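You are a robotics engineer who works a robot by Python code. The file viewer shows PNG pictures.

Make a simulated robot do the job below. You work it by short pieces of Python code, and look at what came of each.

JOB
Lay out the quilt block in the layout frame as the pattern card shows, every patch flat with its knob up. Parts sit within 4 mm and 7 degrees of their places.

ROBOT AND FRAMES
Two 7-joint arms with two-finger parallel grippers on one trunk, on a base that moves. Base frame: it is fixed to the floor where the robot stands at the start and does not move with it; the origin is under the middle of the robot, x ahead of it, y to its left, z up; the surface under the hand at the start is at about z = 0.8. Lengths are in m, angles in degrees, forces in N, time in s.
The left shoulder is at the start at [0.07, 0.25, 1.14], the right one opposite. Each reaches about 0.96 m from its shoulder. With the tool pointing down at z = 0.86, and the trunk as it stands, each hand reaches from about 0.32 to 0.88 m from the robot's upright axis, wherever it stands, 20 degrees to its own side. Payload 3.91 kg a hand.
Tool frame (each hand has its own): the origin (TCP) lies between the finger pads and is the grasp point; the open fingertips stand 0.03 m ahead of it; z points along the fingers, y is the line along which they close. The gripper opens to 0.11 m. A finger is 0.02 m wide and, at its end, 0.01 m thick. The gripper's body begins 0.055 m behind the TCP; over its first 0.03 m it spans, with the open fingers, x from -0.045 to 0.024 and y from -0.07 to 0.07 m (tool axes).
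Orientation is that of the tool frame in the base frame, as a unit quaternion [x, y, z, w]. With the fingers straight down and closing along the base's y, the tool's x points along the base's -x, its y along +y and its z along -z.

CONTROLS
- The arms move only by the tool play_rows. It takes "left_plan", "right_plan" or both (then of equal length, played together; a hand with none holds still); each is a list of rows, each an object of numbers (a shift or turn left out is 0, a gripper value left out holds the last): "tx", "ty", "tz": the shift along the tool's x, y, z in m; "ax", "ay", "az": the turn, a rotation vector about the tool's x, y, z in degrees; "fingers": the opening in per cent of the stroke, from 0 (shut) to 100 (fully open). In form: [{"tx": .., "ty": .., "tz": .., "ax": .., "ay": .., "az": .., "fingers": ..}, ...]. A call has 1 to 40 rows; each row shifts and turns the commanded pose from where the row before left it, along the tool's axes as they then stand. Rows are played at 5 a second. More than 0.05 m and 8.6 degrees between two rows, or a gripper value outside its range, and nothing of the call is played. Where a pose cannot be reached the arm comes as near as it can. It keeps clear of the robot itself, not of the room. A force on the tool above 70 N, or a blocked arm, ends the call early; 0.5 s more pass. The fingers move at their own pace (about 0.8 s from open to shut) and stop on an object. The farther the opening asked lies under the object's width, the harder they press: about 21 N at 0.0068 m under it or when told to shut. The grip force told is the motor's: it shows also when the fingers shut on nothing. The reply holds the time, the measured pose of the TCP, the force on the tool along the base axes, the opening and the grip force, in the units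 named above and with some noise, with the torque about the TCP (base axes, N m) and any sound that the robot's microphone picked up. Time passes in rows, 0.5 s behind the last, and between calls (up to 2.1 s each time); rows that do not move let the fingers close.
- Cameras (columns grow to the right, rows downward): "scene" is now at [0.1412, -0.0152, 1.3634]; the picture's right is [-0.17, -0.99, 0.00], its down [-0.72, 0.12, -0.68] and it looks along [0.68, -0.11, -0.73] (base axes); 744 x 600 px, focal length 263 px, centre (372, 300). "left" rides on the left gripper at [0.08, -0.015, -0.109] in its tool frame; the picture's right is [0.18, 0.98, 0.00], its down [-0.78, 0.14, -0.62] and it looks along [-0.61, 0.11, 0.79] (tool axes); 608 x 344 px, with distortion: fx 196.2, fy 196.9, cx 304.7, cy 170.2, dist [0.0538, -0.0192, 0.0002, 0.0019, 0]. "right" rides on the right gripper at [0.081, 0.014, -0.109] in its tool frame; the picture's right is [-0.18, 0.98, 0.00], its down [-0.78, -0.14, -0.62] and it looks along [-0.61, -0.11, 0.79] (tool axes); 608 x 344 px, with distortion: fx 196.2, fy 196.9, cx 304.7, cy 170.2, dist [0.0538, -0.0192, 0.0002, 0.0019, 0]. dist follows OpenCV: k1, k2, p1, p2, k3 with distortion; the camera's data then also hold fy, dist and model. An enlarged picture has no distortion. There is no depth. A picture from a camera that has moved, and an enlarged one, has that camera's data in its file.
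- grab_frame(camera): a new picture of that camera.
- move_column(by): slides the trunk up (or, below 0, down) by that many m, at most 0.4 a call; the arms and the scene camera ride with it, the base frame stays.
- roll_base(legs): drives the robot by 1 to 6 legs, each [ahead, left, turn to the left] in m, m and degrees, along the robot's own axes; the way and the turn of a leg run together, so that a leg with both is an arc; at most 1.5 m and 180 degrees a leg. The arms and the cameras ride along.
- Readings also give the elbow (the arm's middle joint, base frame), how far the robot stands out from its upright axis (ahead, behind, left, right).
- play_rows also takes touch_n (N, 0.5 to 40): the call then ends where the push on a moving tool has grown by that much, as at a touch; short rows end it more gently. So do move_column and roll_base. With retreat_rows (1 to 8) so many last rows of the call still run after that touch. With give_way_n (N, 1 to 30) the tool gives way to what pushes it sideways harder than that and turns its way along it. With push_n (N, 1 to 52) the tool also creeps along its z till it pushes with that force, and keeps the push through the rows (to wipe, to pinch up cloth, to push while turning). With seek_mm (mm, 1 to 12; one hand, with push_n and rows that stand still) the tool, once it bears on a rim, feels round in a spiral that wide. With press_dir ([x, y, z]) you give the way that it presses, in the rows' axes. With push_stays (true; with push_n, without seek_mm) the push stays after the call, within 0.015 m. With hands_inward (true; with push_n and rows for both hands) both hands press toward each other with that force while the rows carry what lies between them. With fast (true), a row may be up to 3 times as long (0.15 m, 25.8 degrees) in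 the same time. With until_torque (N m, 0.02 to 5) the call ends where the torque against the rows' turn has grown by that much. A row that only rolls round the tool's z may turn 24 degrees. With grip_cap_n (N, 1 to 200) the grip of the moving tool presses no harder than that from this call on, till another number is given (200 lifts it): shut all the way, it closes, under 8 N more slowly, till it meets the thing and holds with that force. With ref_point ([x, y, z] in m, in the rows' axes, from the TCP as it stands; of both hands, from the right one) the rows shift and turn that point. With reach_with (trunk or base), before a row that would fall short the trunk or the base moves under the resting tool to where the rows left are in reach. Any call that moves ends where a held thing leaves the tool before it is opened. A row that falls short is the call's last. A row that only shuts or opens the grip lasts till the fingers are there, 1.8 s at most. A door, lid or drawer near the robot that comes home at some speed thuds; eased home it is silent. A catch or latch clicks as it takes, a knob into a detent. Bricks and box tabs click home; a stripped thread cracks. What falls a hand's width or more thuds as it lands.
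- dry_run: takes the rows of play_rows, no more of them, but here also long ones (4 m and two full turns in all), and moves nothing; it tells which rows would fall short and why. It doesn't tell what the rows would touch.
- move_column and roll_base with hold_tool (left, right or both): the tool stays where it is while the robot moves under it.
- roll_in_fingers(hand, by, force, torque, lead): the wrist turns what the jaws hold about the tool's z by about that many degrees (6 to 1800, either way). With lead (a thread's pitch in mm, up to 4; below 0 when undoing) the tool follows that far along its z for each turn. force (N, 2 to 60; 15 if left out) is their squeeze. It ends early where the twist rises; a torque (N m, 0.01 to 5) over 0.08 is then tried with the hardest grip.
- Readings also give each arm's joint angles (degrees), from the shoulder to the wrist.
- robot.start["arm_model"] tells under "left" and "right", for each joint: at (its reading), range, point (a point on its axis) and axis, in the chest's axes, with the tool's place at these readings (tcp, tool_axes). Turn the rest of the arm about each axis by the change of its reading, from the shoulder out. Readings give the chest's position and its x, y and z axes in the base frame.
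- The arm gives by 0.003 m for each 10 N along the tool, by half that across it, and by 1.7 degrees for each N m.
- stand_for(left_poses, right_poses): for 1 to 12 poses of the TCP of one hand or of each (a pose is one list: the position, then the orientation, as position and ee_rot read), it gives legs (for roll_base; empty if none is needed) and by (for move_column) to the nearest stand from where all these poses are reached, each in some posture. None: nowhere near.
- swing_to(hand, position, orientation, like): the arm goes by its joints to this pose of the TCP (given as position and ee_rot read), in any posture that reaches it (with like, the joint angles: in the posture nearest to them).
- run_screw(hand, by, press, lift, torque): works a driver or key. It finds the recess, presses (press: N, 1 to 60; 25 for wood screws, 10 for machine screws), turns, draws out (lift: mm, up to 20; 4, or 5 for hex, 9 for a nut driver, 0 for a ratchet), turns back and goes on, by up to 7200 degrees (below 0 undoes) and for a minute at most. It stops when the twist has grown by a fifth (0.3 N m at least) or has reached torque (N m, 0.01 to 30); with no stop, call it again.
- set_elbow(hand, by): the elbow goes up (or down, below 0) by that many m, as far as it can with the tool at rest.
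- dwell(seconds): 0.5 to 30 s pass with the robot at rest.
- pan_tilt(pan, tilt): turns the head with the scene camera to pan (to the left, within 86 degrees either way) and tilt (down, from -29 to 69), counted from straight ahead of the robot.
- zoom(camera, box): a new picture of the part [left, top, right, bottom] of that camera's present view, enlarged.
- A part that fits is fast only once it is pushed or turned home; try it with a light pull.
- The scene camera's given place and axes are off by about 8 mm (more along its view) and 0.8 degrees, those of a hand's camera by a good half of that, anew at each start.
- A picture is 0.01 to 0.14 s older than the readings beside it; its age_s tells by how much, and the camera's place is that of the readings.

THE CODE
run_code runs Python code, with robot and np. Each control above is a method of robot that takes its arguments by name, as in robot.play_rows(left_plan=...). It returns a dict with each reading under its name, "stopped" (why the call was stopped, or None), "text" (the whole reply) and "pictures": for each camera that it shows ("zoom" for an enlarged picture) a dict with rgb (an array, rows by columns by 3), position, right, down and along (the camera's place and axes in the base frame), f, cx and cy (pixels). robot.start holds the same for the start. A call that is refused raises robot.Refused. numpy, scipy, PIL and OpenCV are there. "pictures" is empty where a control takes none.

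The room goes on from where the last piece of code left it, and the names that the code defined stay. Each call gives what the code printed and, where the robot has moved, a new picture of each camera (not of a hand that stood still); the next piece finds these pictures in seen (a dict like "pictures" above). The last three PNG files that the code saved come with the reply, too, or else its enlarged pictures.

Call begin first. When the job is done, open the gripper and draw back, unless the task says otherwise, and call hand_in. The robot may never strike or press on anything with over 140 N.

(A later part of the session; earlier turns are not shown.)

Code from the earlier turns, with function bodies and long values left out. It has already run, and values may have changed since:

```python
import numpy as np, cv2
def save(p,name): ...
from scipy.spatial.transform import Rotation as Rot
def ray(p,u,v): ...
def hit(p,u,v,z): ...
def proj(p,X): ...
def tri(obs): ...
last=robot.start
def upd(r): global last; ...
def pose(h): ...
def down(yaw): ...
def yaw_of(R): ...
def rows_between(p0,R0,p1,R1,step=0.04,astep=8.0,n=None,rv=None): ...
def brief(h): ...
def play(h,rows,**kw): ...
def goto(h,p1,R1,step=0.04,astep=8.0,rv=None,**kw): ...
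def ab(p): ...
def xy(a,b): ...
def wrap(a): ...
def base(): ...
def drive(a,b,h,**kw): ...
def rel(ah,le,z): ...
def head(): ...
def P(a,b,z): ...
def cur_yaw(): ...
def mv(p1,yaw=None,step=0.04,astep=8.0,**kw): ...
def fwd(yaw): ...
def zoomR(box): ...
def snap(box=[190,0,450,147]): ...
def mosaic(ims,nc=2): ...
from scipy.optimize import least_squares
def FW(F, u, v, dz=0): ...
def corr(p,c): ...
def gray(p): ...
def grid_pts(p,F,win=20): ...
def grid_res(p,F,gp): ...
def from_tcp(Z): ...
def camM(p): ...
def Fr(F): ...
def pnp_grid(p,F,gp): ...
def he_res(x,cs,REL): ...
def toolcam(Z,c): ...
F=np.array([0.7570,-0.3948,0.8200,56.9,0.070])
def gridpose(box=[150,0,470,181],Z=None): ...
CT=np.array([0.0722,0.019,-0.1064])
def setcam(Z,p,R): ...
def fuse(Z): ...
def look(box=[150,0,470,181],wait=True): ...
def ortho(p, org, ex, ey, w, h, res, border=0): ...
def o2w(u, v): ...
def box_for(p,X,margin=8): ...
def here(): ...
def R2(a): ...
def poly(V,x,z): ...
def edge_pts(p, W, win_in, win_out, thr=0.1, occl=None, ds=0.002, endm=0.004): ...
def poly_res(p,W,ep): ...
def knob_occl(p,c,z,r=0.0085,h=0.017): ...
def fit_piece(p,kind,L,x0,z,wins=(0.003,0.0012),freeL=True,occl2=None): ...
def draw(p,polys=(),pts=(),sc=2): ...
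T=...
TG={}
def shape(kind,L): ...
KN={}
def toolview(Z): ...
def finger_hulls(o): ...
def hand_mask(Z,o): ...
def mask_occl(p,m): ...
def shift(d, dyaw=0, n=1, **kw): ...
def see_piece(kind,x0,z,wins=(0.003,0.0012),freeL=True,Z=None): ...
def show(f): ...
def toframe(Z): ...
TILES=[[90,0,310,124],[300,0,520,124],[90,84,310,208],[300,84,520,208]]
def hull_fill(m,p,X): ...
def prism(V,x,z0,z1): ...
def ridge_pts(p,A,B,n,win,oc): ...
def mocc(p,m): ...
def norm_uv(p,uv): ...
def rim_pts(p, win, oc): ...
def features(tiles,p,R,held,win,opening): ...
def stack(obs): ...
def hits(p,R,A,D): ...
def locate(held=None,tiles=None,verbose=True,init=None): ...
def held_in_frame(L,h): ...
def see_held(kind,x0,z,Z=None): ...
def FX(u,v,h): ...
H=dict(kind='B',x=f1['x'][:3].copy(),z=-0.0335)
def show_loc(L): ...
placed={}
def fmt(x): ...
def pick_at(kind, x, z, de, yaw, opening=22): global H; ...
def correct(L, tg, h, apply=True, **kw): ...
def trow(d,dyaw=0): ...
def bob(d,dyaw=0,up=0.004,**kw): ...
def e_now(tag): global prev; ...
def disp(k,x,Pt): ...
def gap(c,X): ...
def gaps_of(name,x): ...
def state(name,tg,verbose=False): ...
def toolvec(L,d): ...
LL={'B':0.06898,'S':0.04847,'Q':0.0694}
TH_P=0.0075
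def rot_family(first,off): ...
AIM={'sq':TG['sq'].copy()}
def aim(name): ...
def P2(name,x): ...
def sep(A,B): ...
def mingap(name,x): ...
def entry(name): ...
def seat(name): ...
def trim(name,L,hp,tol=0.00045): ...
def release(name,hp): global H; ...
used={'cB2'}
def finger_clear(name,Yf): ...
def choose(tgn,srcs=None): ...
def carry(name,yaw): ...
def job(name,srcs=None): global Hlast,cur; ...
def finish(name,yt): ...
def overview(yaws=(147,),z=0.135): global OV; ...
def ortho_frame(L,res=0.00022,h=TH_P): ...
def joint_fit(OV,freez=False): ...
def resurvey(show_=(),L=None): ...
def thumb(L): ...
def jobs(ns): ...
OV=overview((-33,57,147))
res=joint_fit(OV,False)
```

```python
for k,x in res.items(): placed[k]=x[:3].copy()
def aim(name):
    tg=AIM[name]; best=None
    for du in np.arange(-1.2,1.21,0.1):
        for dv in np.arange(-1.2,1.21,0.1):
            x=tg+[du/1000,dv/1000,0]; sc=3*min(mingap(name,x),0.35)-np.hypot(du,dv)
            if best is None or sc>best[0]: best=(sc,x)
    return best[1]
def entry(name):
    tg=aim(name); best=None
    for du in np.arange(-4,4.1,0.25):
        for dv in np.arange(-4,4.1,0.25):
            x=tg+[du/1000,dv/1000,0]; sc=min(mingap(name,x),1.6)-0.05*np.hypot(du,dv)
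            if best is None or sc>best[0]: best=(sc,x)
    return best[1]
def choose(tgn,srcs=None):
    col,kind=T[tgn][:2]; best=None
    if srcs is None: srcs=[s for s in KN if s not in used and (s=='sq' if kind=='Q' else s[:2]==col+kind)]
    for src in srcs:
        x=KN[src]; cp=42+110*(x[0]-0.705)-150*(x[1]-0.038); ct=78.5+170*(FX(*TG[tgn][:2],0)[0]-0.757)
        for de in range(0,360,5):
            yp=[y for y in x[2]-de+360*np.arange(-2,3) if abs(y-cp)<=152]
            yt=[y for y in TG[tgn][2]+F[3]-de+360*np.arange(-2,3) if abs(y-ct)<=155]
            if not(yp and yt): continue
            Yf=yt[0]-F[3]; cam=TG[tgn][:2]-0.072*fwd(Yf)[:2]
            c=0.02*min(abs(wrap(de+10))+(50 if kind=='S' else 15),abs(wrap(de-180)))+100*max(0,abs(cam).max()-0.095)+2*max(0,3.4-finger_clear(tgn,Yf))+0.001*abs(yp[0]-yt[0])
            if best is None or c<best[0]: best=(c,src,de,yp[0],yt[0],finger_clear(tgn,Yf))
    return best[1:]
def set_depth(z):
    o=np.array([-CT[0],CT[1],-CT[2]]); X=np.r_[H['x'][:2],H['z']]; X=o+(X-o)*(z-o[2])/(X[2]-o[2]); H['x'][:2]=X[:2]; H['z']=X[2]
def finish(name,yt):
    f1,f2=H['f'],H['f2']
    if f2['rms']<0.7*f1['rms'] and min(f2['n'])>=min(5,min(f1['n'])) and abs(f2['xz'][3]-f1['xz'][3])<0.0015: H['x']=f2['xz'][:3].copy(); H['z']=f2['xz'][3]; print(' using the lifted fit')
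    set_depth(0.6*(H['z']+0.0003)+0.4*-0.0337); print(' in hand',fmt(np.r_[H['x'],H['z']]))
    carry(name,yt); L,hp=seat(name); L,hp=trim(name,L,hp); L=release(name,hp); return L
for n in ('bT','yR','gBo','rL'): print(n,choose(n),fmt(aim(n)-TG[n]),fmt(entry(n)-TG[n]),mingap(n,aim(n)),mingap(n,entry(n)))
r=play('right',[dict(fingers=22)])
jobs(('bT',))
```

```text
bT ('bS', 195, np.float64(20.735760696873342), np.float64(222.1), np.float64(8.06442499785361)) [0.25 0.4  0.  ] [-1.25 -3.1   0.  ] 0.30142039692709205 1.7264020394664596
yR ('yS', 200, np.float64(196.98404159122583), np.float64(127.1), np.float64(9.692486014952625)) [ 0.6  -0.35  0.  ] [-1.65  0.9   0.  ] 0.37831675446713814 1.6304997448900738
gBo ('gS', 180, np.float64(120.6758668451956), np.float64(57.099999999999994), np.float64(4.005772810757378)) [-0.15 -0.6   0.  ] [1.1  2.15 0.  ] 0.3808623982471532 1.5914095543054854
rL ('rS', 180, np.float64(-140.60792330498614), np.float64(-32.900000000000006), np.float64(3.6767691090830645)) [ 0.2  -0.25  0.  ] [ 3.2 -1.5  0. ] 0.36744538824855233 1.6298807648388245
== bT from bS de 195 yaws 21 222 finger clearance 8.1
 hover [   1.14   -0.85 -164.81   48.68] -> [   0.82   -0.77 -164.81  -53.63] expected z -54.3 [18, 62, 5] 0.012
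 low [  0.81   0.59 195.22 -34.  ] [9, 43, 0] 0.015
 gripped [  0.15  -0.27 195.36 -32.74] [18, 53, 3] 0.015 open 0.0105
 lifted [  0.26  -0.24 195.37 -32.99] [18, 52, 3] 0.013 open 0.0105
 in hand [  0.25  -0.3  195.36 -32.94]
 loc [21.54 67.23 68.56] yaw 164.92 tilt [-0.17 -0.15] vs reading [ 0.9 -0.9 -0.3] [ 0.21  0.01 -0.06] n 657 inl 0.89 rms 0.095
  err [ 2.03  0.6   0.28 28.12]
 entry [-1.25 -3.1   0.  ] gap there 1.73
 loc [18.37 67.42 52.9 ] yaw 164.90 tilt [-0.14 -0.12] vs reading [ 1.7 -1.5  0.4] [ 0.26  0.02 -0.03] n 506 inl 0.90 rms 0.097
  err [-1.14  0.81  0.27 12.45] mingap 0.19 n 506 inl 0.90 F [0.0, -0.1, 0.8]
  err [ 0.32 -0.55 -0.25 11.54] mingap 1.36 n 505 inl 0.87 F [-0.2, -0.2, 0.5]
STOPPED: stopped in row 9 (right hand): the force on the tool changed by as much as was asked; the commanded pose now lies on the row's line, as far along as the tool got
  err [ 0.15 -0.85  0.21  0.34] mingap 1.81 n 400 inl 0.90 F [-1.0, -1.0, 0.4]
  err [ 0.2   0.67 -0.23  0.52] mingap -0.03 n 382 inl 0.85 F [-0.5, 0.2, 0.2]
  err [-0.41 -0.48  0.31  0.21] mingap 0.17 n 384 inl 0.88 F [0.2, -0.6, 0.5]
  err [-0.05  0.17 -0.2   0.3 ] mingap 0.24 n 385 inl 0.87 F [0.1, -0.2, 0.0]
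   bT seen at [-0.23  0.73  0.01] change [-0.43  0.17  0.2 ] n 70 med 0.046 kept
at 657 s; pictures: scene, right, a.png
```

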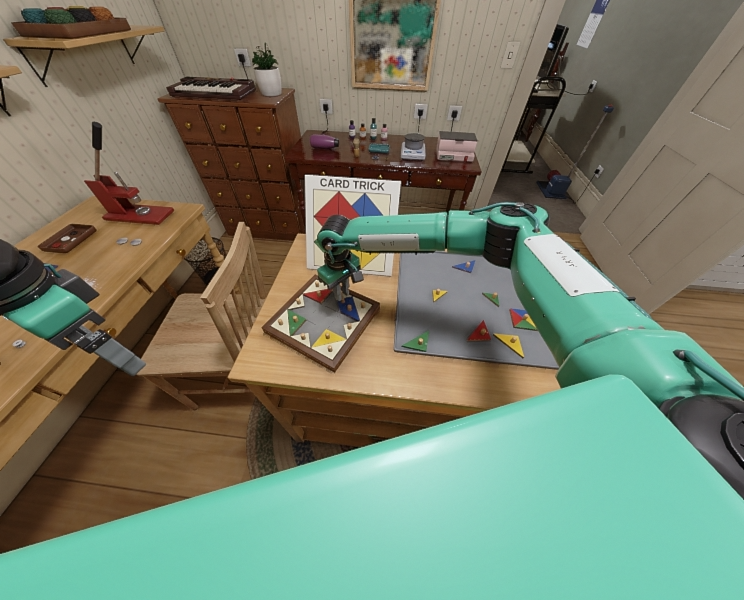

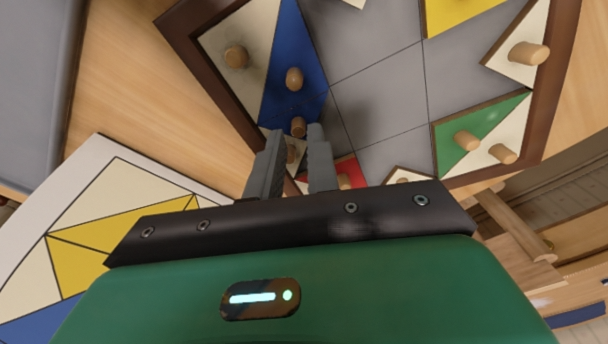

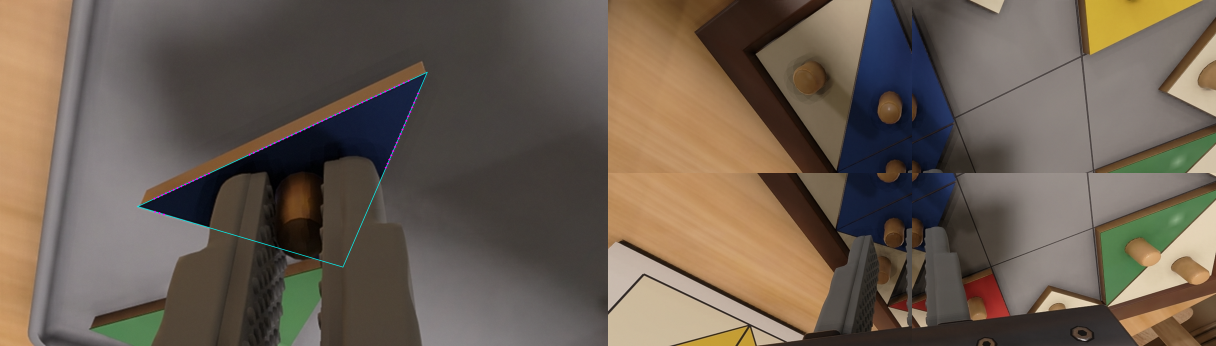

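```python
jobs(('yR','gBo','rL'))
```

```text
== yR from yS de 200 yaws 197 127 finger clearance 9.7
 hover [  2.31   2.95 200.16  48.29] -> [  2.58   2.89 200.16 -53.82] expected z -53.2 [18, 54, 6] 0.045
 low [ -0.29  -0.76 200.26 -34.  ] [12, 40, 0] 0.063
 gripped [ -0.65  -0.25 200.48 -35.19] [18, 54, 2] 0.064 open 0.0106
 lifted [ -0.39  -0.23 200.59 -35.74] [18, 54, 2] 0.068 open 0.0106
 in hand [ -1.04  -0.14 200.48 -34.41]
 loc [ 69.18 -21.18  71.03] yaw 69.83 tilt [0.15 0.11] vs reading [-0.8 -1.3 -0.5] [ 0.01 -0.2  -0.05] n 670 inl 0.83 rms 0.097
  err [ 0.69 -2.53  0.31 29.11]
 entry [-1.65  0.9   0.  ] gap there 1.63
 loc [ 68.13 -19.2   53.83] yaw 69.30 tilt [0.2  0.08] vs reading [-0.6 -2.  -0.2] [-0.07 -0.12 -0.06] n 537 inl 0.81 rms 0.092
  err [-0.34 -0.57 -0.22 11.92] mingap 0.93 n 537 inl 0.81 F [-0.5, -0.5, -0.2]
  err [ 0.34  0.58  0.29 10.84] mingap 1.03 n 563 inl 0.80 F [0.1, -0.3, -0.1]
  err [-0.02  0.55 -0.21 11.13] mingap 1.21 n 578 inl 0.80 F [0.3, -0.1, 0.2]
STOPPED: stopped in row 9 (right hand): the force on the tool changed by as much as was asked; the commanded pose now lies on the row's line, as far along as the tool got
  err [ 0.33  0.14 -0.22  0.42] mingap 1.25 n 434 inl 0.87 F [-0.1, -0.7, 0.5]
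  err [-0.25 -0.35  0.31  0.36] mingap -0.01 n 423 inl 0.90 F [0.4, -0.5, 0.9]
   yR seen at [ 0.78 -0.14  0.35] change [0.44 0.55 0.03] n 78 med 0.039 kept
== gBo from gS de 180 yaws 121 57 finger clearance 4.0
 hover [   1.48    2.04 -180.03   48.39] -> [   1.61    2.01 -180.03  -55.2 ] expected z -54.9 [13, 61, 19] 0.033
 low [ -0.22  -0.44 180.04 -33.81] [8, 56, 7] 0.061
 gripped [ -0.42  -0.15 180.13 -33.6 ] [13, 60, 12] 0.058 open 0.0104
 lifted [ -0.75  -0.02 180.34 -33.26] [13, 58, 11] 0.081 open 0.0104
 in hand [ -0.49  -0.13 180.13 -33.46]
 loc [-20.23 -69.15  69.5 ] yaw 0.12 tilt [ 0.1  -0.47] vs reading [-0.8 -0.3  0.4] [-0.16  0.   -0.05] n 643 inl 0.88 rms 0.084
  err [-1.15 -1.7   0.24 28.54]
 entry [1.   2.15 0.  ] gap there 1.62
 loc [-19.26 -67.51  53.41] yaw -0.37 tilt [ 0.18 -0.5 ] vs reading [-0.3 -1.   0. ] [-0.14  0.   -0.06] n 549 inl 0.78 rms 0.094
  err [-0.14 -0.07 -0.24 12.45] mingap 1.45 n 549 inl 0.78 F [0.0, 1.0, 0.1]
STOPPED: stopped in row 10 (right hand): the force on the tool changed by as much as was asked; the commanded pose now lies on the row's line, as far along as the tool got
  err [-0.64 -0.13 -0.25 -0.48] mingap 0.96 n 458 inl 0.81 F [0.0, -0.4, 0.1]
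  err [0.4  0.64 0.26 0.51] mingap 0.59 n 457 inl 0.90 F [-1.1, -0.9, -0.1]
  err [-0.17  0.09  0.29 -0.21] mingap 0.03 n 453 inl 0.86 F [-0.4, -0.5, 0.2]
   bTR seen at [ 0.51  0.57 -0.17] change [ 0.24  0.36 -0.51] n 42 med 0.095 ignored
   gBL seen at [-0.59 -0.27  0.28] change [-0.53  0.21  0.38] n 122 med 0.045 kept
   gBo seen at [  -0.45   -1.06 -359.72] change [-0.02 -0.55 -0.01] n 78 med 0.055 kept
== rL from rS de 180 yaws -141 -33 finger clearance 3.7
 hover [  0.42  -0.09 179.89  48.58] -> [  0.26  -0.05 179.89 -55.3 ] expected z -55.7 [13, 55, 18] 0.025
 low [ -0.14  -0.03 179.89 -33.88] [9, 61, 7] 0.021
 gripped [ -0.03  -0.27 180.07 -33.28] [12, 61, 11] 0.020 open 0.0106
 lifted [  0.09  -0.28 180.09 -33.5 ] [13, 61, 11] 0.022 open 0.0106
 in hand [ -0.04  -0.27 180.07 -33.27]
 loc [-64.73  20.11  69.79] yaw -90.23 tilt [-0.13 -0.42] vs reading [ 1.1  0.4 -0.3] [-0.22  0.1  -0.05] n 692 inl 0.88 rms 0.097
  err [ 1.83  0.8  -0.16 29.02]
 entry [ 3.1 -1.4  0. ] gap there 1.63
 loc [-67.17  19.52  52.43] yaw -89.72 tilt [-0.1  -0.46] vs reading [ 1.2 -0.2 -0.6] [-0.15  0.23 -0.12] n 573 inl 0.91 rms 0.106
  err [-0.6   0.19  0.35 11.66] mingap 1.41 n 573 inl 0.91 F [0.6, 0.2, 0.5]
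  err [-0.04 -0.56 -0.14  0.11] mingap 1.18 n 485 inl 0.84 F [0.1, 0.1, 0.9]
  err [ 0.45  0.05 -0.1   0.1 ] mingap 0.27 n 486 inl 0.88 F [-0.1, -0.3, 2.7]
   cBR seen at [ 0.57 -0.74  0.17] change [-0.02 -0.5   0.06] n 25 med 0.007 ignored
   yBR seen at [ 0.76 -0.72  0.7 ] change [ 0.09 -0.45  0.54] n 42 med 0.111 ignored
   gBL seen at [-1.61 -0.82  0.2 ] change [-1.02 -0.55 -0.08] n 19 med 0.010 ignored
   bT seen at [ 0.18  0.38 -0.24] change [ 0.33 -0.45 -0.15] n 33 med 0.029 ignored
   yR seen at [ 0.51 -0.55  0.32] change [-0.27 -0.41 -0.03] n 51 med 0.027 kept
   rL seen at [ 0.38 -0.36 -0.02] change [-0.17 -0.26  0.08] n 70 med 0.045 kept
at 742 s; pictures: scene, right, a.png
```

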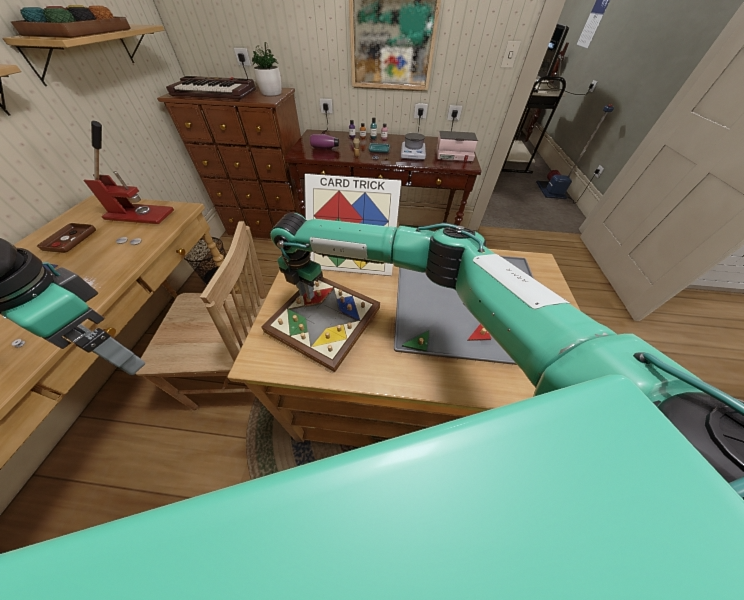

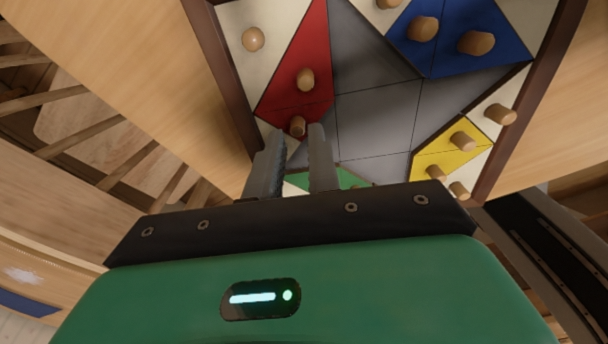

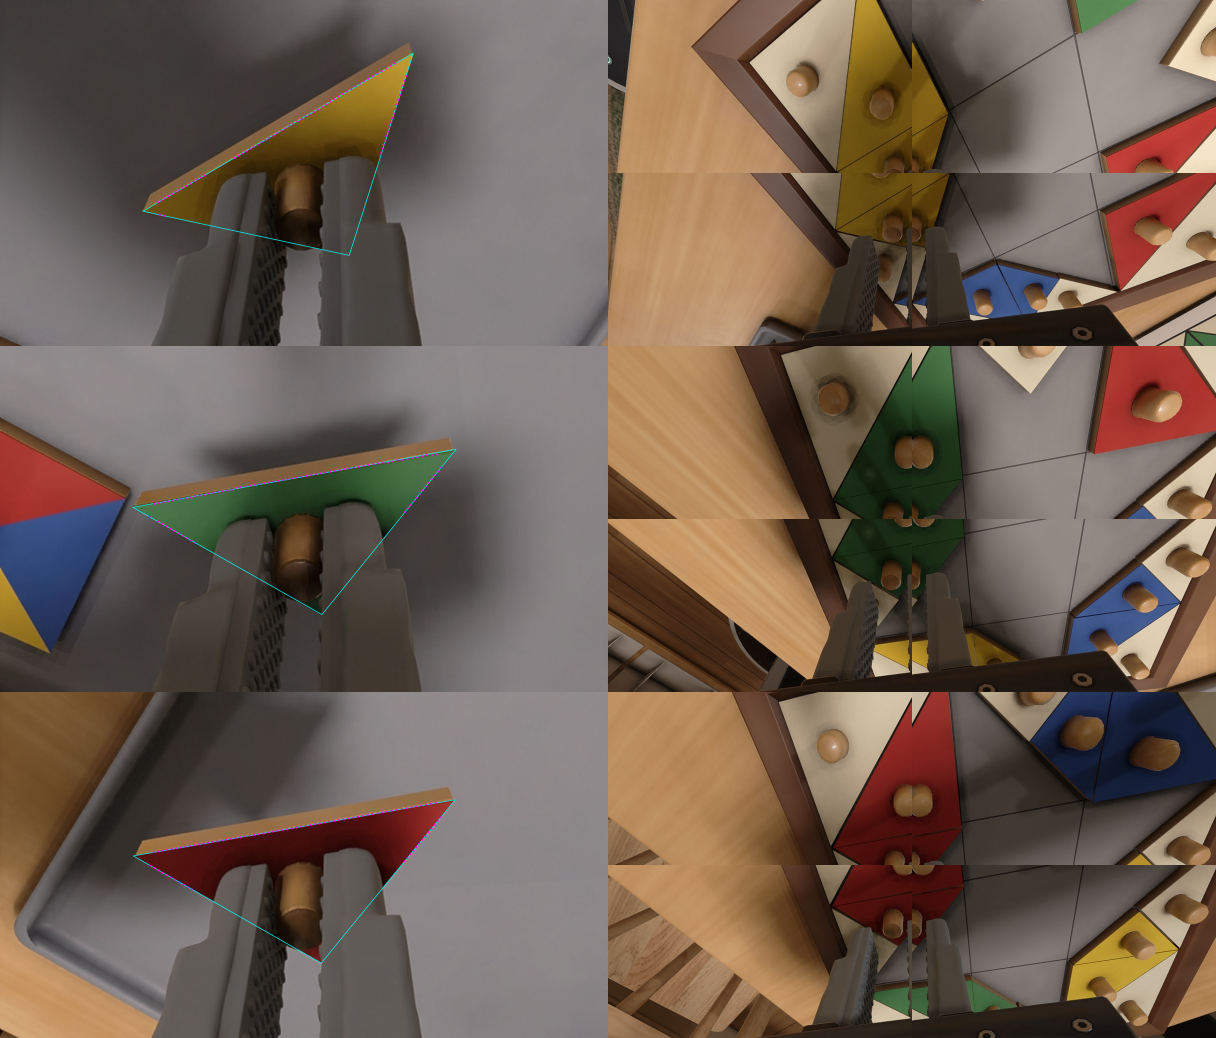

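```python
import io,contextlib
def survey(yaws=(147,57,-33),freez=False):
    global OV,res
    for k in placed: placed[k][2]=TG[k][2]+wrap(placed[k][2]-TG[k][2])
    OV=overview(yaws)
    for it in range(2):
        with contextlib.redirect_stdout(io.StringIO()): res=joint_fit(OV,False)
        for k,x in res.items(): placed[k]=x[:3].copy()
        OV=[locate(None,tiles=L['tiles'],verbose=(it==1),init=(L['p'],L['R'])) for L in OV]
    res=joint_fit(OV,freez)
    if not freez:
        for k,x in res.items(): placed[k]=x[:3].copy()
survey()
for n in ('rT','bR','yBo','gL','sq'): print(n,choose(n),fmt(aim(n)-TG[n]),fmt(entry(n)-TG[n]),'%.2f %.2f'%(mingap(n,aim(n)),mingap(n,entry(n))))
save(ortho_frame(OV[0]),'a.png')
```

```text
loc [ -0.03   4.44 164.98] yaw 90.13 tilt [0.08 0.56] vs reading [-0.9 -1.2 -0.3] [ 0.04 -0.01  0.02] n 1251 inl 0.91 rms 0.079
 loc [  4.59   0.13 164.83] yaw -0.13 tilt [ 0.27 -0.51] vs reading [-1.1  0.3 -0.4] [-0.09 -0.05 -0.02] n 1252 inl 0.86 rms 0.092
 loc [ -0.48  -4.37 165.13] yaw -90.06 tilt [-0.26  0.31] vs reading [-0.4 -0.1 -0.1] [-0.05  0.12 -0.05] n 1238 inl 0.90 rms 0.083
 loc [ -0.12   4.37 165.05] yaw 90.12 tilt [0.11 0.57] vs reading [-1.  -1.2 -0.2] [ 0.05 -0.03  0.01] n 1251 inl 0.97 rms 0.081
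 loc [  4.57   0.13 164.85] yaw -0.14 tilt [ 0.28 -0.51] vs reading [-1.1  0.3 -0.4] [-0.08 -0.06 -0.02] n 1255 inl 0.90 rms 0.091
 loc [ -0.39  -4.39 165.17] yaw -90.07 tilt [-0.28  0.32] vs reading [-0.3 -0.2 -0.1] [-0.04  0.14 -0.06] n 1235 inl 0.93 rms 0.076
cTL  off [-0.85  0.59  0.01] change [-0.  0. -0.] size -0.22% dz 0.00 n 174 med 0.017
cTR  off [0.38 0.33 0.32] change [ 0.01  0.   -0.  ] size -0.27% dz 0.00 n 172 med 0.026
cBL  off [-0.77 -0.48  0.14] change [-0. -0.  0.] size -0.19% dz 0.00 n 195 med 0.035
cBR  off [ 0.65 -0.26  0.16] change [ 0.01 -0.   -0.01] size -0.37% dz 0.00 n 219 med 0.048
rTL  off [-0.7   0.03  0.52] change [ 0.  0. -0.] size -0.41% dz 0.00 n 229 med 0.038
bTR  off [0.34 0.19 0.38] change [ 0.01  0.   -0.  ] size -0.55% dz -0.00 n 230 med 0.031
yBR  off [ 0.78 -0.3   0.11] change [ 0. -0. -0.] size -0.74% dz 0.00 n 285 med 0.059
gBL  off [-0.89 -0.84  0.18] change [-0.   -0.    0.01] size 1.24% dz 0.00 n 246 med 0.071
cT   off [-0.06 -0.02 -0.1 ] change [0. 0. 0.] size -0.48% dz -0.00 n 135 med 0.020
cR   off [0.58 0.24 0.27] change [ 0.01 -0.01 -0.  ] size -0.43% dz 0.00 n 193 med 0.031
cBo  off [ 0.5  -0.34 -0.55] change [ 0. -0.  0.] size -0.45% dz 0.00 n 125 med 0.016
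cL   off [ 0.06 -0.22  0.95] change [-0. -0. -0.] size -0.22% dz 0.00 n 142 med 0.022
bT   off [ 0.12  0.59 -0.22] change [ 0.01 -0.01 -0.  ] size -0.56% dz 0.00 n 144 med 0.065
yR   off [ 0.64 -0.39  0.29] change [ 0.01 -0.01 -0.  ] size -0.74% dz 0.00 n 173 med 0.035
gBo  off [-0.82 -0.62  0.21] change [-0.   -0.01 -0.  ] size -1.26% dz -0.00 n 150 med 0.037
rL   off [ 0.47 -0.19 -0.03] change [-0. -0.  0.] size 0.02% dz 0.00 n 145 med 0.044
rT ('rB2', 185, np.float64(39.04355908924623), np.float64(-82.9), np.float64(15.986211951677397)) [-0.5   0.65  0.  ] [ 1.25 -2.85  0.  ] 0.42 1.66
bR ('bB1', 195, np.float64(1.6605150761009781), np.float64(177.1), np.float64(13.479555333002939)) [0.65 0.3  0.  ] [-2.35 -0.95  0.  ] 0.35 1.60
yBo ('yB2', 195, np.float64(110.17852727643881), np.float64(87.10000000000002), np.float64(13.12585864556048)) [ 0.6  -0.55  0.  ] [-0.4  2.2  0. ] 0.39 1.62
gL ('gB2', 195, np.float64(12.762115129901076), np.float64(-2.9000000000000057), np.float64(13.086191085444998)) [-0.25 -1.    0.  ] [2.75 0.25 0.  ] 0.37 1.62
sq ('sq', 180, np.float64(77.62874063261762), np.float64(-32.900000000000006), np.float64(43.996029913041596)) [0. 0. 0.] [ 0.25 -1.    0.  ] 0.55 1.09
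at 756 s; pictures: scene, right, a.png
```

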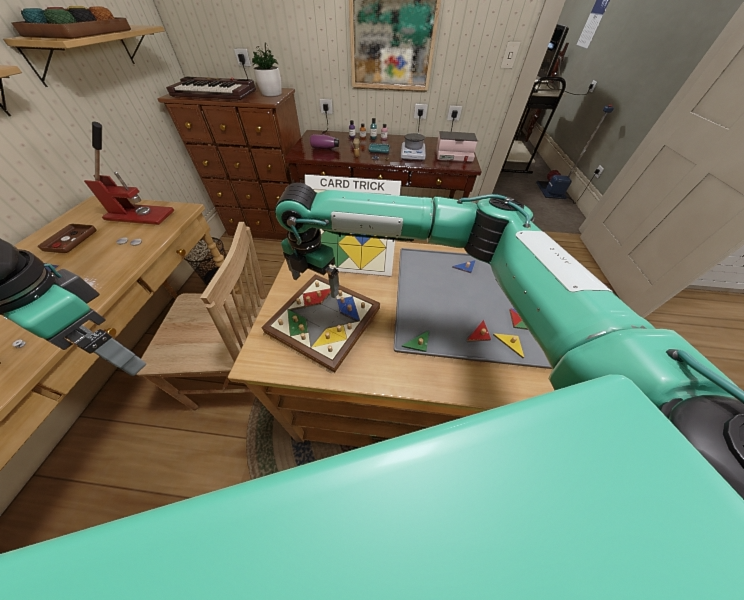

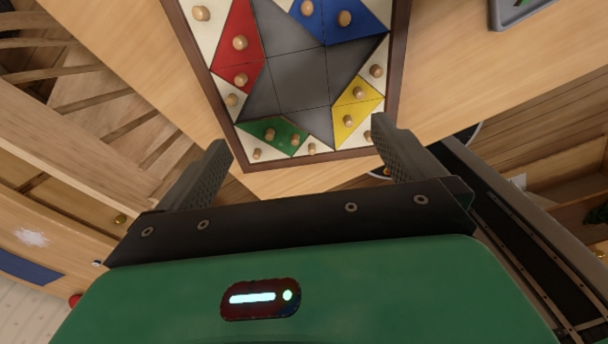

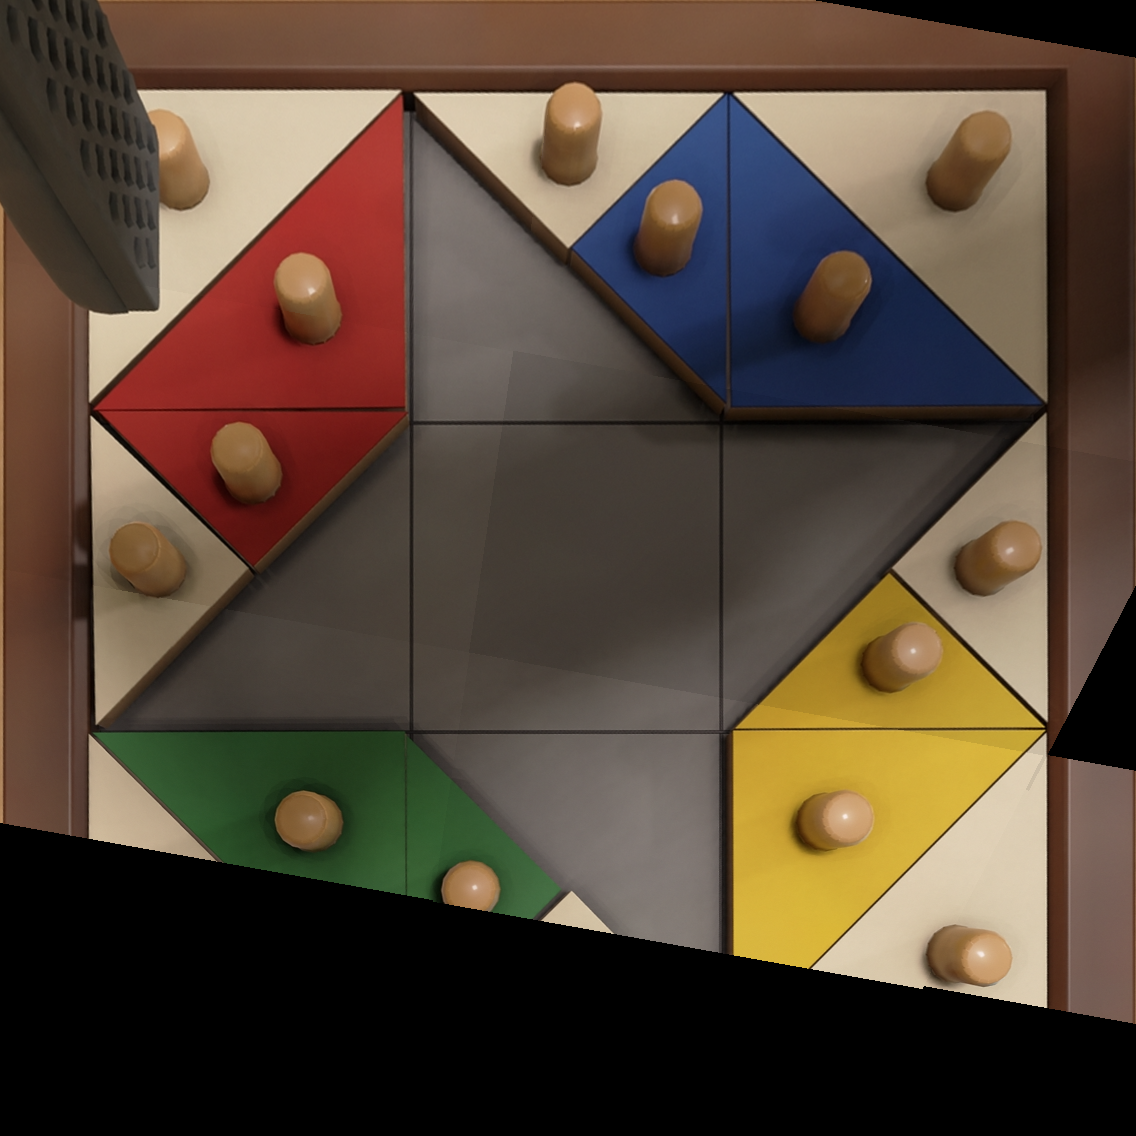

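```python
placed['gBL']=TG['gBL']+[-0.0007,-0.0005,0.15]
def aim(name):
    if name=='gL': return TG['gL']+[-0.00075,-0.0005,0]
    return AIM[name].copy()
r=play('right',[dict(fingers=22)])
jobs(('rT','bR'))
```

```text
== rT from rB2 de 185 yaws 39 -83 finger clearance 16.0
 hover [   0.81   -2.08 -174.85   68.84] -> [   0.96   -2.13 -174.85  -54.57] expected z -54.2 [29, 90, 37] 0.017
 low [  0.34  -0.07 185.16 -33.5 ] [23, 91, 30] 0.017
 gripped [  0.24  -0.35 184.85 -33.38] [30, 90, 22] 0.015 open 0.011
 lifted [ -0.25  -0.04 185.09 -32.8 ] [31, 80, 22] 0.089 open 0.011
 in hand [  0.21  -0.34 184.85 -33.33]
 loc [-11.57  53.82  68.1 ] yaw -140.12 tilt [-0.11 -0.24] vs reading [ 0.8 -0.5  0. ] [ 0.05  0.04 -0.05] n 795 inl 0.87 rms 0.100
  err [ 1.23  1.15 -0.27 27.27]
 entry [ 1.25 -2.85  0.  ] gap there 1.66
 loc [-12.24  52.05  52.88] yaw -140.12 tilt [-0.1  -0.25] vs reading [1.6 0.4 0.2] [ 0.05  0.13 -0.05] n 738 inl 0.87 rms 0.099
  err [ 0.57 -0.62 -0.27 12.05] mingap 1.54 n 738 inl 0.87 F [-0.6, -0.4, 0.6]
STOPPED: stopped in row 9 (right hand): the force on the tool changed by as much as was asked; the commanded pose now lies on the row's line, as far along as the tool got
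  err [ 0.15  0.01  0.23 -0.82] mingap 1.56 n 610 inl 0.87 F [-0.3, 1.0, 0.7]
  err [ 0.14 -0.57  0.22  0.07] mingap 0.72 n 587 inl 0.94 F [-0.6, 0.8, 0.0]
  err [-0.27 -0.38 -0.27  0.31] mingap 0.25 n 584 inl 0.95 F [0.4, -0.8, 0.7]
   rTL seen at [-1.04  0.25  0.42] change [-0.34  0.22 -0.1 ] n 45 med 0.031 kept
   yBR seen at [ 0.36 -0.63  0.03] change [-0.41 -0.33 -0.08] n 91 med 0.059 kept
   rT seen at [-0.39  0.87 -0.78] change [ 0.38  0.6  -0.51] n 123 med 0.102 ignored
== bR from bB1 de 195 yaws 2 177 finger clearance 13.6
 hover [   0.59    0.1  -165.33   69.24] -> [   0.31    0.17 -165.33  -52.66] expected z -53.3 [31, 77, 38] 0.052
 low [ -0.11  -0.14 195.19 -33.79] [28, 79, 25] 0.044
 gripped [  0.21  -0.1  195.05 -33.34] [32, 81, 18] 0.033 open 0.0105
 lifted [  0.14  -0.09 195.06 -33.21] [32, 83, 18] 0.014 open 0.0105
 using the lifted fit
 in hand [  0.15  -0.09 195.06 -33.23]
 loc [55.06 14.15 68.97] yaw 119.96 tilt [-0.31  0.13] vs reading [ 0.6 -2.1 -0. ] [ 0.22 -0.01 -0.04] n 801 inl 0.77 rms 0.101
  err [ 1.73  0.9   0.01 28.25]
 entry [-2.35 -1.    0.  ] gap there 1.64
 loc [53.53 13.17 51.87] yaw 119.97 tilt [-0.32  0.13] vs reading [ 0.1 -2.7  0.2] [ 0.2  -0.04  0.01] n 730 inl 0.80 rms 0.107
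  err [ 0.2  -0.07  0.03 11.15] mingap 1.57 n 730 inl 0.80 F [-0.1, -0.3, 0.7]
STOPPED: stopped in row 9 (right hand): the force on the tool changed by as much as was asked; the commanded pose now lies on the row's line, as far along as the tool got
  err [-0.27 -1.18  0.   -0.47] mingap 1.10 n 603 inl 0.84 F [-0.8, 0.4, 0.5]
  err [-0.51  0.19  0.01  0.31] mingap 0.00 n 555 inl 0.86 F [-0.1, -0.9, -0.2]
  err [0.31 0.43 0.01 0.05] mingap -0.24 n 548 inl 0.84 F [0.0, -0.5, -0.4]
  err [0.04 0.56 0.   0.25] mingap -0.37 n 552 inl 0.85 F [1.4, 1.1, 0.2]
   bTR seen at [0.52 1.22 0.18] change [ 0.25  1.02 -0.14] n 39 med 0.040 ignored
   yBR seen at [ 0.72 -0.43  0.24] change [0.36 0.2  0.21] n 53 med 0.027 kept
   gBL seen at [-0.28 -0.64  0.18] change [ 0.42 -0.14  0.03] n 116 med 0.022 kept
   gBo seen at [-1.24 -0.65  0.2 ] change [-0.42 -0.03 -0.01] n 56 med 0.039 kept
   rL seen at [-0.43 -0.53  0.73] change [-0.9  -0.34  0.76] n 42 med 0.120 ignored
   rT seen at [-0.13  1.03 -0.43] change [ 0.63  0.76 -0.15] n 20 med 0.023 ignored
   bR seen at [0.61 0.81 0.15] change [-0.08 -0.25  0.15] n 111 med 0.037 kept
at 815 s; pictures: scene, right, a.png
```

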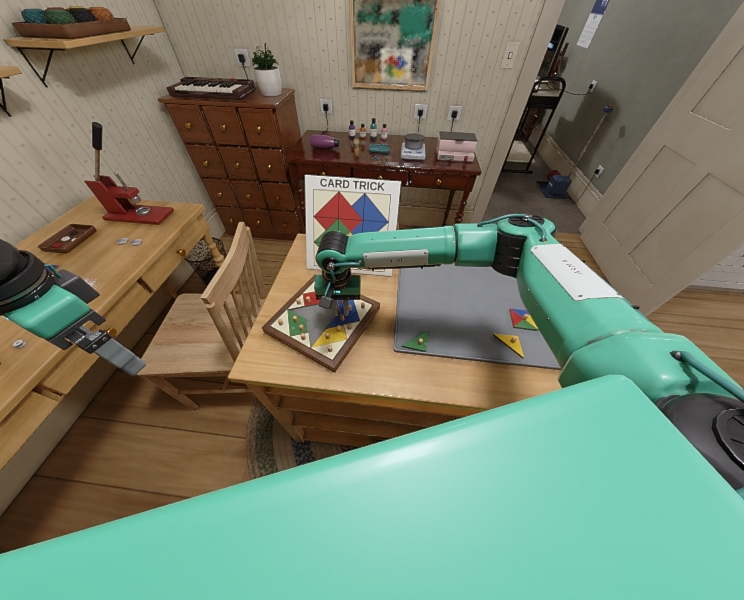

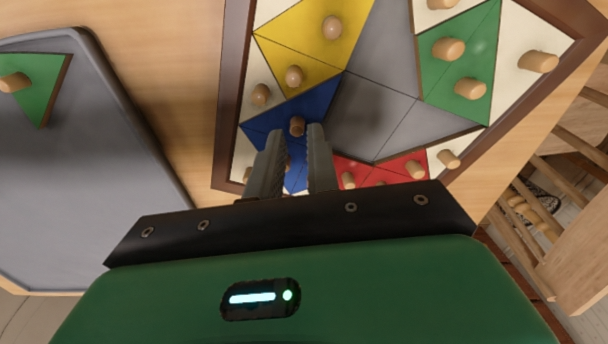

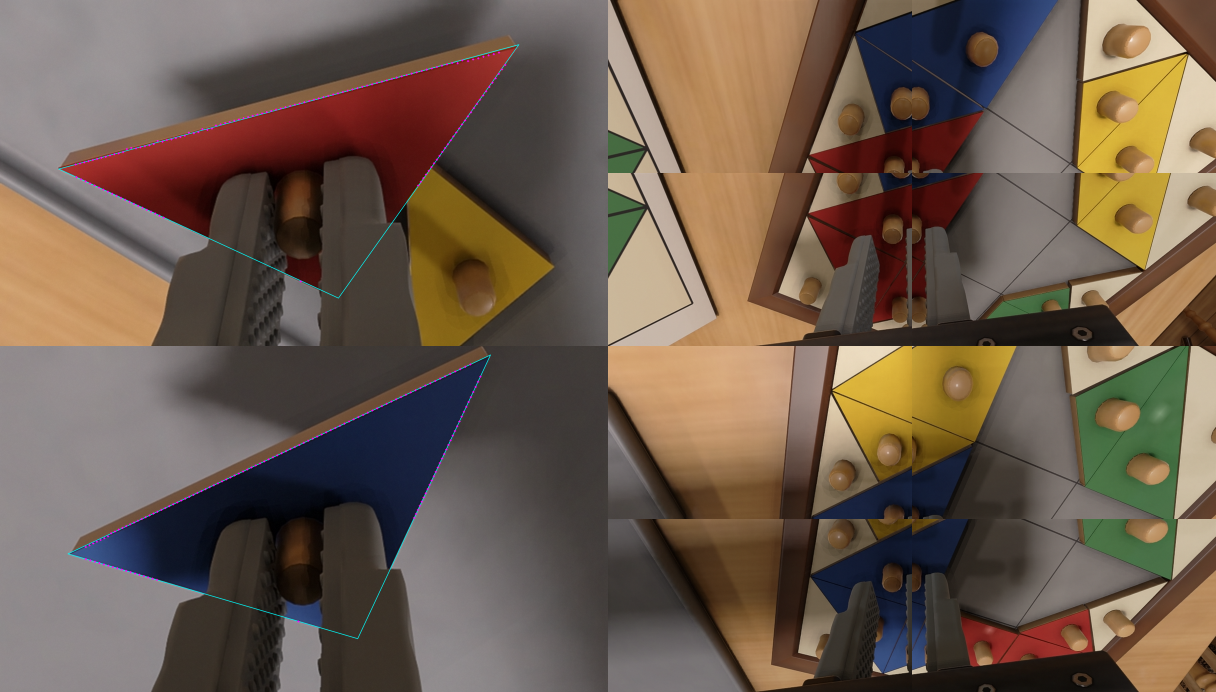

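```python
def locate(held=None,tiles=None,verbose=True,init=None):
    if tiles is None: tiles=[look(TILES[0])]+[look(b,False) for b in TILES[1:]]
    p0,R0=toframe(tiles[0]); p,R=(p0,R0) if init is None else init; x=np.r_[p-p0,(R*R0.inv()).as_rotvec()]
    for win,fss in ((0.0035,(1.0,0.3)),(0.0012,(0.2,0.1))):
        obs=features(tiles,p,R,held,win,last['right_opening']); tag,A,N,D,K=stack(obs)
        w=np.where((tag=='grid')|(tag=='rim'),1.0,0.3)
        def g(x): return ((hits(p0+x[:3],Rot.from_rotvec(x[3:])*R0,A,D)-A)*N).sum(1)*1000
        def f(x): return np.r_[g(x)*w,x[:3]/0.002*0.1,x[3:]/np.radians(0.2)*0.1]
        for fs in fss: s=least_squares(f,x,loss='cauchy',f_scale=fs,x_scale=[1e-3]*3+[5e-3]*3); x=s.x
        p,R=p0+x[:3],Rot.from_rotvec(x[3:])*R0
    e=g(x); inl=abs(e)<0.35
    out=dict(p=p,R=R,yaw=yaw_of(R),e=e,tag=tag,A=A,N=N,D=D,K=K,tiles=tiles,dx=x,inl=inl.mean())
    for Z in tiles: Z.update({k:v for k,v in setcam({},p,R).items() if k not in('p','R')})
    if verbose: print(' loc',(p*1000).round(2),'yaw %.2f'%yaw_of(R),'tilt',np.degrees(R.as_matrix()[:2,2]).round(2),'vs reading',(x[:3]*1000).round(1),np.degrees(x[3:]).round(2),'n',len(e),'fixed',(w==1).sum(),'med %.3f'%np.median(abs(e[w==1])),'inl %.2f'%inl.mean())
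    return out
survey((147,57,-33)); save(ortho_frame(OV[1]),'b.png')
for n in ('yBo','gL'): print(n,choose(n),fmt(aim(n)-TG[n]),fmt(entry(n)-TG[n]),'%.2f %.2f'%(mingap(n,aim(n)),mingap(n,entry(n))))
r=play('right',[dict(fingers=22)])
jobs(('yBo','gL'))
```

```text
loc [  0.62   2.19 165.16] yaw 90.01 tilt [0.11 0.03] vs reading [ 0.1 -1.2 -0.5] [ 0.   -0.1  -0.11] n 1414 fixed 200 med 0.025 inl 0.81
 loc [  3.42   0.75 164.28] yaw -0.43 tilt [-0.08 -0.13] vs reading [ 0.1 -1.  -0.2] [-0.21 -0.13 -0.03] n 1399 fixed 195 med 0.021 inl 0.81
 loc [  0.88  -3.76 165.07] yaw -90.17 tilt [ 0.32 -0.13] vs reading [ 1.  -0.2  0.2] [-0.02  0.16 -0.14] n 1350 fixed 216 med 0.022 inl 0.83
 loc [  0.6    2.24 165.16] yaw 90.02 tilt [0.12 0.02] vs reading [ 0.1 -1.2 -0.5] [-0.01 -0.11 -0.1 ] n 1414 fixed 200 med 0.021 inl 0.95
 loc [  3.45   0.93 164.29] yaw -0.44 tilt [-0.09 -0.17] vs reading [ 0.1 -0.8 -0.1] [-0.26 -0.13 -0.04] n 1391 fixed 195 med 0.021 inl 0.96
 loc [  0.95  -3.55 165.08] yaw -90.15 tilt [ 0.3  -0.19] vs reading [1.1 0.  0.3] [-0.08  0.18 -0.13] n 1361 fixed 216 med 0.023 inl 0.89
cTL  off [-0.87  0.57  0.03] change [-0.    0.01  0.  ] size -0.21% dz 0.00 n 166 med 0.019
cTR  off [0.36 0.31 0.31] change [-0.    0.01  0.01] size -0.37% dz 0.00 n 172 med 0.015
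cBL  off [-0.76 -0.5   0.13] change [ 0.  0. -0.] size -0.23% dz 0.00 n 199 med 0.038
cBR  off [ 0.6  -0.28  0.16] change [0.01 0.01 0.01] size -0.46% dz 0.00 n 228 med 0.050
rTL  off [-1.31  0.44  0.17] change [ 0.    0.01 -0.  ] size 1.92% dz 0.00 n 244 med 0.080
bTR  off [0.44 1.15 0.26] change [-0.    0.01  0.01] size 0.08% dz 0.00 n 223 med 0.041
yBR  off [ 0.74 -0.31  0.13] change [0.01 0.01 0.01] size -0.79% dz -0.00 n 277 med 0.041
gBL  off [-0.96 -0.83  0.18] change [ 0.    0.01 -0.  ] size 1.12% dz 0.00 n 244 med 0.071
cT   off [ 0.03  0.14 -0.18] change [-0.    0.01  0.  ] size -0.60% dz -0.00 n 136 med 0.021
cR   off [0.56 0.23 0.27] change [0.   0.02 0.  ] size -0.46% dz 0.00 n 183 med 0.021
cBo  off [ 0.48 -0.34 -0.56] change [0.01 0.   0.  ] size -0.47% dz -0.00 n 127 med 0.021
cL   off [ 0.07 -0.26  0.97] change [0.   0.01 0.  ] size -0.18% dz 0.00 n 144 med 0.022
bT   off [ 0.14  0.51 -0.17] change [0.   0.   0.01] size -0.86% dz 0.00 n 149 med 0.047
yR   off [ 0.61 -0.41  0.28] change [ 0.    0.01 -0.  ] size -0.82% dz 0.00 n 163 med 0.023
gBo  off [-0.84 -0.63  0.23] change [0.01 0.01 0.  ] size -1.21% dz -0.00 n 145 med 0.033
rL   off [ 0.47 -0.2  -0.01] change [-0.    0.01 -0.  ] size -0.01% dz -0.00 n 148 med 0.041
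rT   off [-0.23  0.97 -0.7 ] change [0.   0.02 0.  ] size -0.19% dz 0.00 n 294 med 0.078
bR   off [0.57 1.06 0.26] change [0.   0.01 0.  ] size -0.30% dz -0.00 n 313 med 0.047
yBo ('yB2', 195, np.float64(110.17852727643881), np.float64(87.10000000000002), np.float64(13.142029786583628)) [ 0.5  -0.65  0.  ] [-0.5   2.35  0.  ] 0.26 1.67
gL ('gB2', 195, np.float64(12.762115129901076), np.float64(-2.9000000000000057), np.float64(13.050967634557463)) [-0.75 -0.5   0.  ] [2.75 0.25 0.  ] -0.38 1.59
== yBo from yB2 de 195 yaws 110 87 finger clearance 13.1
 hover [   0.25   -0.34 -165.27   68.65] -> [   0.59   -0.43 -165.27  -53.71] expected z -52.9 [30, 90, 37] 0.034
 low [ -0.52  -0.15 195.21 -33.56] [29, 91, 27] 0.013
 gripped [ -0.62  -0.3  195.38 -33.41] [32, 91, 18] 0.012 open 0.0109
 lifted [ -0.68  -0.22 195.43 -33.39] [32, 90, 19] 0.039 open 0.0109
 in hand [ -0.65  -0.3  195.38 -33.34]
 loc [ 13.8 -52.1  68. ] yaw 30.12 tilt [0.03 0.04] vs reading [-1.5 -1.8 -0.1] [ 0.   -0.1  -0.01] n 867 fixed 122 med 0.019 inl 0.89
  err [-0.6   0.5   0.5  27.15]
 entry [-0.5   2.35  0.  ] gap there 1.67
 loc [ 14.08 -53.3   53.42] yaw 29.62 tilt [0.1  0.03] vs reading [-0.6 -1.  -0.3] [ 0.07 -0.11 -0.05] n 791 fixed 112 med 0.019 inl 0.85
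  err [-0.28 -0.71 -0.01 12.58] mingap 0.97 n 791 inl 0.85 F [-0.1, 1.3, 0.0]
  err [-0.72 -0.14 -0.01 10.58] mingap 1.07 n 766 inl 0.85 F [-0.4, -0.2, -0.3]
  err [-0.15  0.48 -0.01 10.67] mingap 1.90 n 787 inl 0.87 F [-0.3, 0.3, -0.6]
STOPPED: stopped in row 8 (right hand): the force on the tool changed by as much as was asked; the commanded pose now lies on the row's line, as far along as the tool got
  err [ 0.07 -0.45 -0.03 -0.37] mingap 1.40 n 616 inl 0.91 F [1.0, -0.3, 0.3]
  err [ 0.09  0.37 -0.03  0.06] mingap 0.59 n 599 inl 0.91 F [-0.2, 0.0, -1.2]
   rTL seen at [-0.86 -0.03  0.51] change [ 0.45 -0.47  0.34] n 115 med 0.044 kept
   gBL seen at [-0.63 -0.6   0.28] change [0.33 0.24 0.1 ] n 50 med 0.036 kept
   bT seen at [-0.08  0.92 -0.07] change [-0.22  0.41  0.1 ] n 42 med 0.025 kept
   yR seen at [-0.12 -0.15  0.34] change [-0.73  0.25  0.06] n 24 med 0.016 ignored
   yBo seen at [ 0.48 -0.31 -0.08] change [-0.11 -0.03 -0.05] n 111 med 0.053 kept
== gL from gB2 de 195 yaws 13 -3 finger clearance 13.1
 hover [   0.08    0.09 -165.08   68.53] -> [   0.55   -0.03 -165.08  -53.33] expected z -52.3 [30, 90, 37] 0.092
 low [  0.09   0.21 194.84 -33.88] [29, 90, 26] 0.074
 gripped [ -0.18  -0.38 194.75 -33.72] [32, 90, 18] 0.065 open 0.0105
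 lifted [ -0.32  -0.18 194.95 -33.61] [32, 90, 18] 0.058 open 0.0105
 in hand [ -0.28  -0.35 194.75 -33.53]
 loc [-53.   -12.36  68.72] yaw -59.99 tilt [ 0.08 -0.01] vs reading [-0.6  0.9 -0.5] [-0.15 -0.03  0.09] n 952 fixed 98 med 0.025 inl 0.95
  err [-0.89  1.45 -0.24 27.68]
 entry [3.   0.75 0.  ] gap there 1.42
 loc [-52.16 -14.    52.88] yaw -59.98 tilt [ 0.07 -0.02] vs reading [-0.2  0.   0.2] [-0.07  0.01 -0.01] n 858 fixed 84 med 0.014 inl 0.93
  err [-0.05 -0.2  -0.23 11.85] mingap 1.31 n 858 inl 0.93 F [0.6, 0.7, -0.7]
  err [-0.14  0.15  0.25 -0.09] mingap 1.19 n 698 inl 0.93 F [0.0, -0.3, 0.1]
  err [ 0.05 -0.18 -0.26 -0.08] mingap -0.44 n 660 inl 0.94 F [0.1, -0.4, 0.8]
   yBR seen at [ 1.   -0.71  0.15] change [ 0.25 -0.39  0.02] n 24 med 0.021 ignored
   gL seen at [-0.72 -0.63 -0.38] change [-0.02  0.05 -0.12] n 109 med 0.068 kept
at 879 s; pictures: scene, right, b.png, a.png
```

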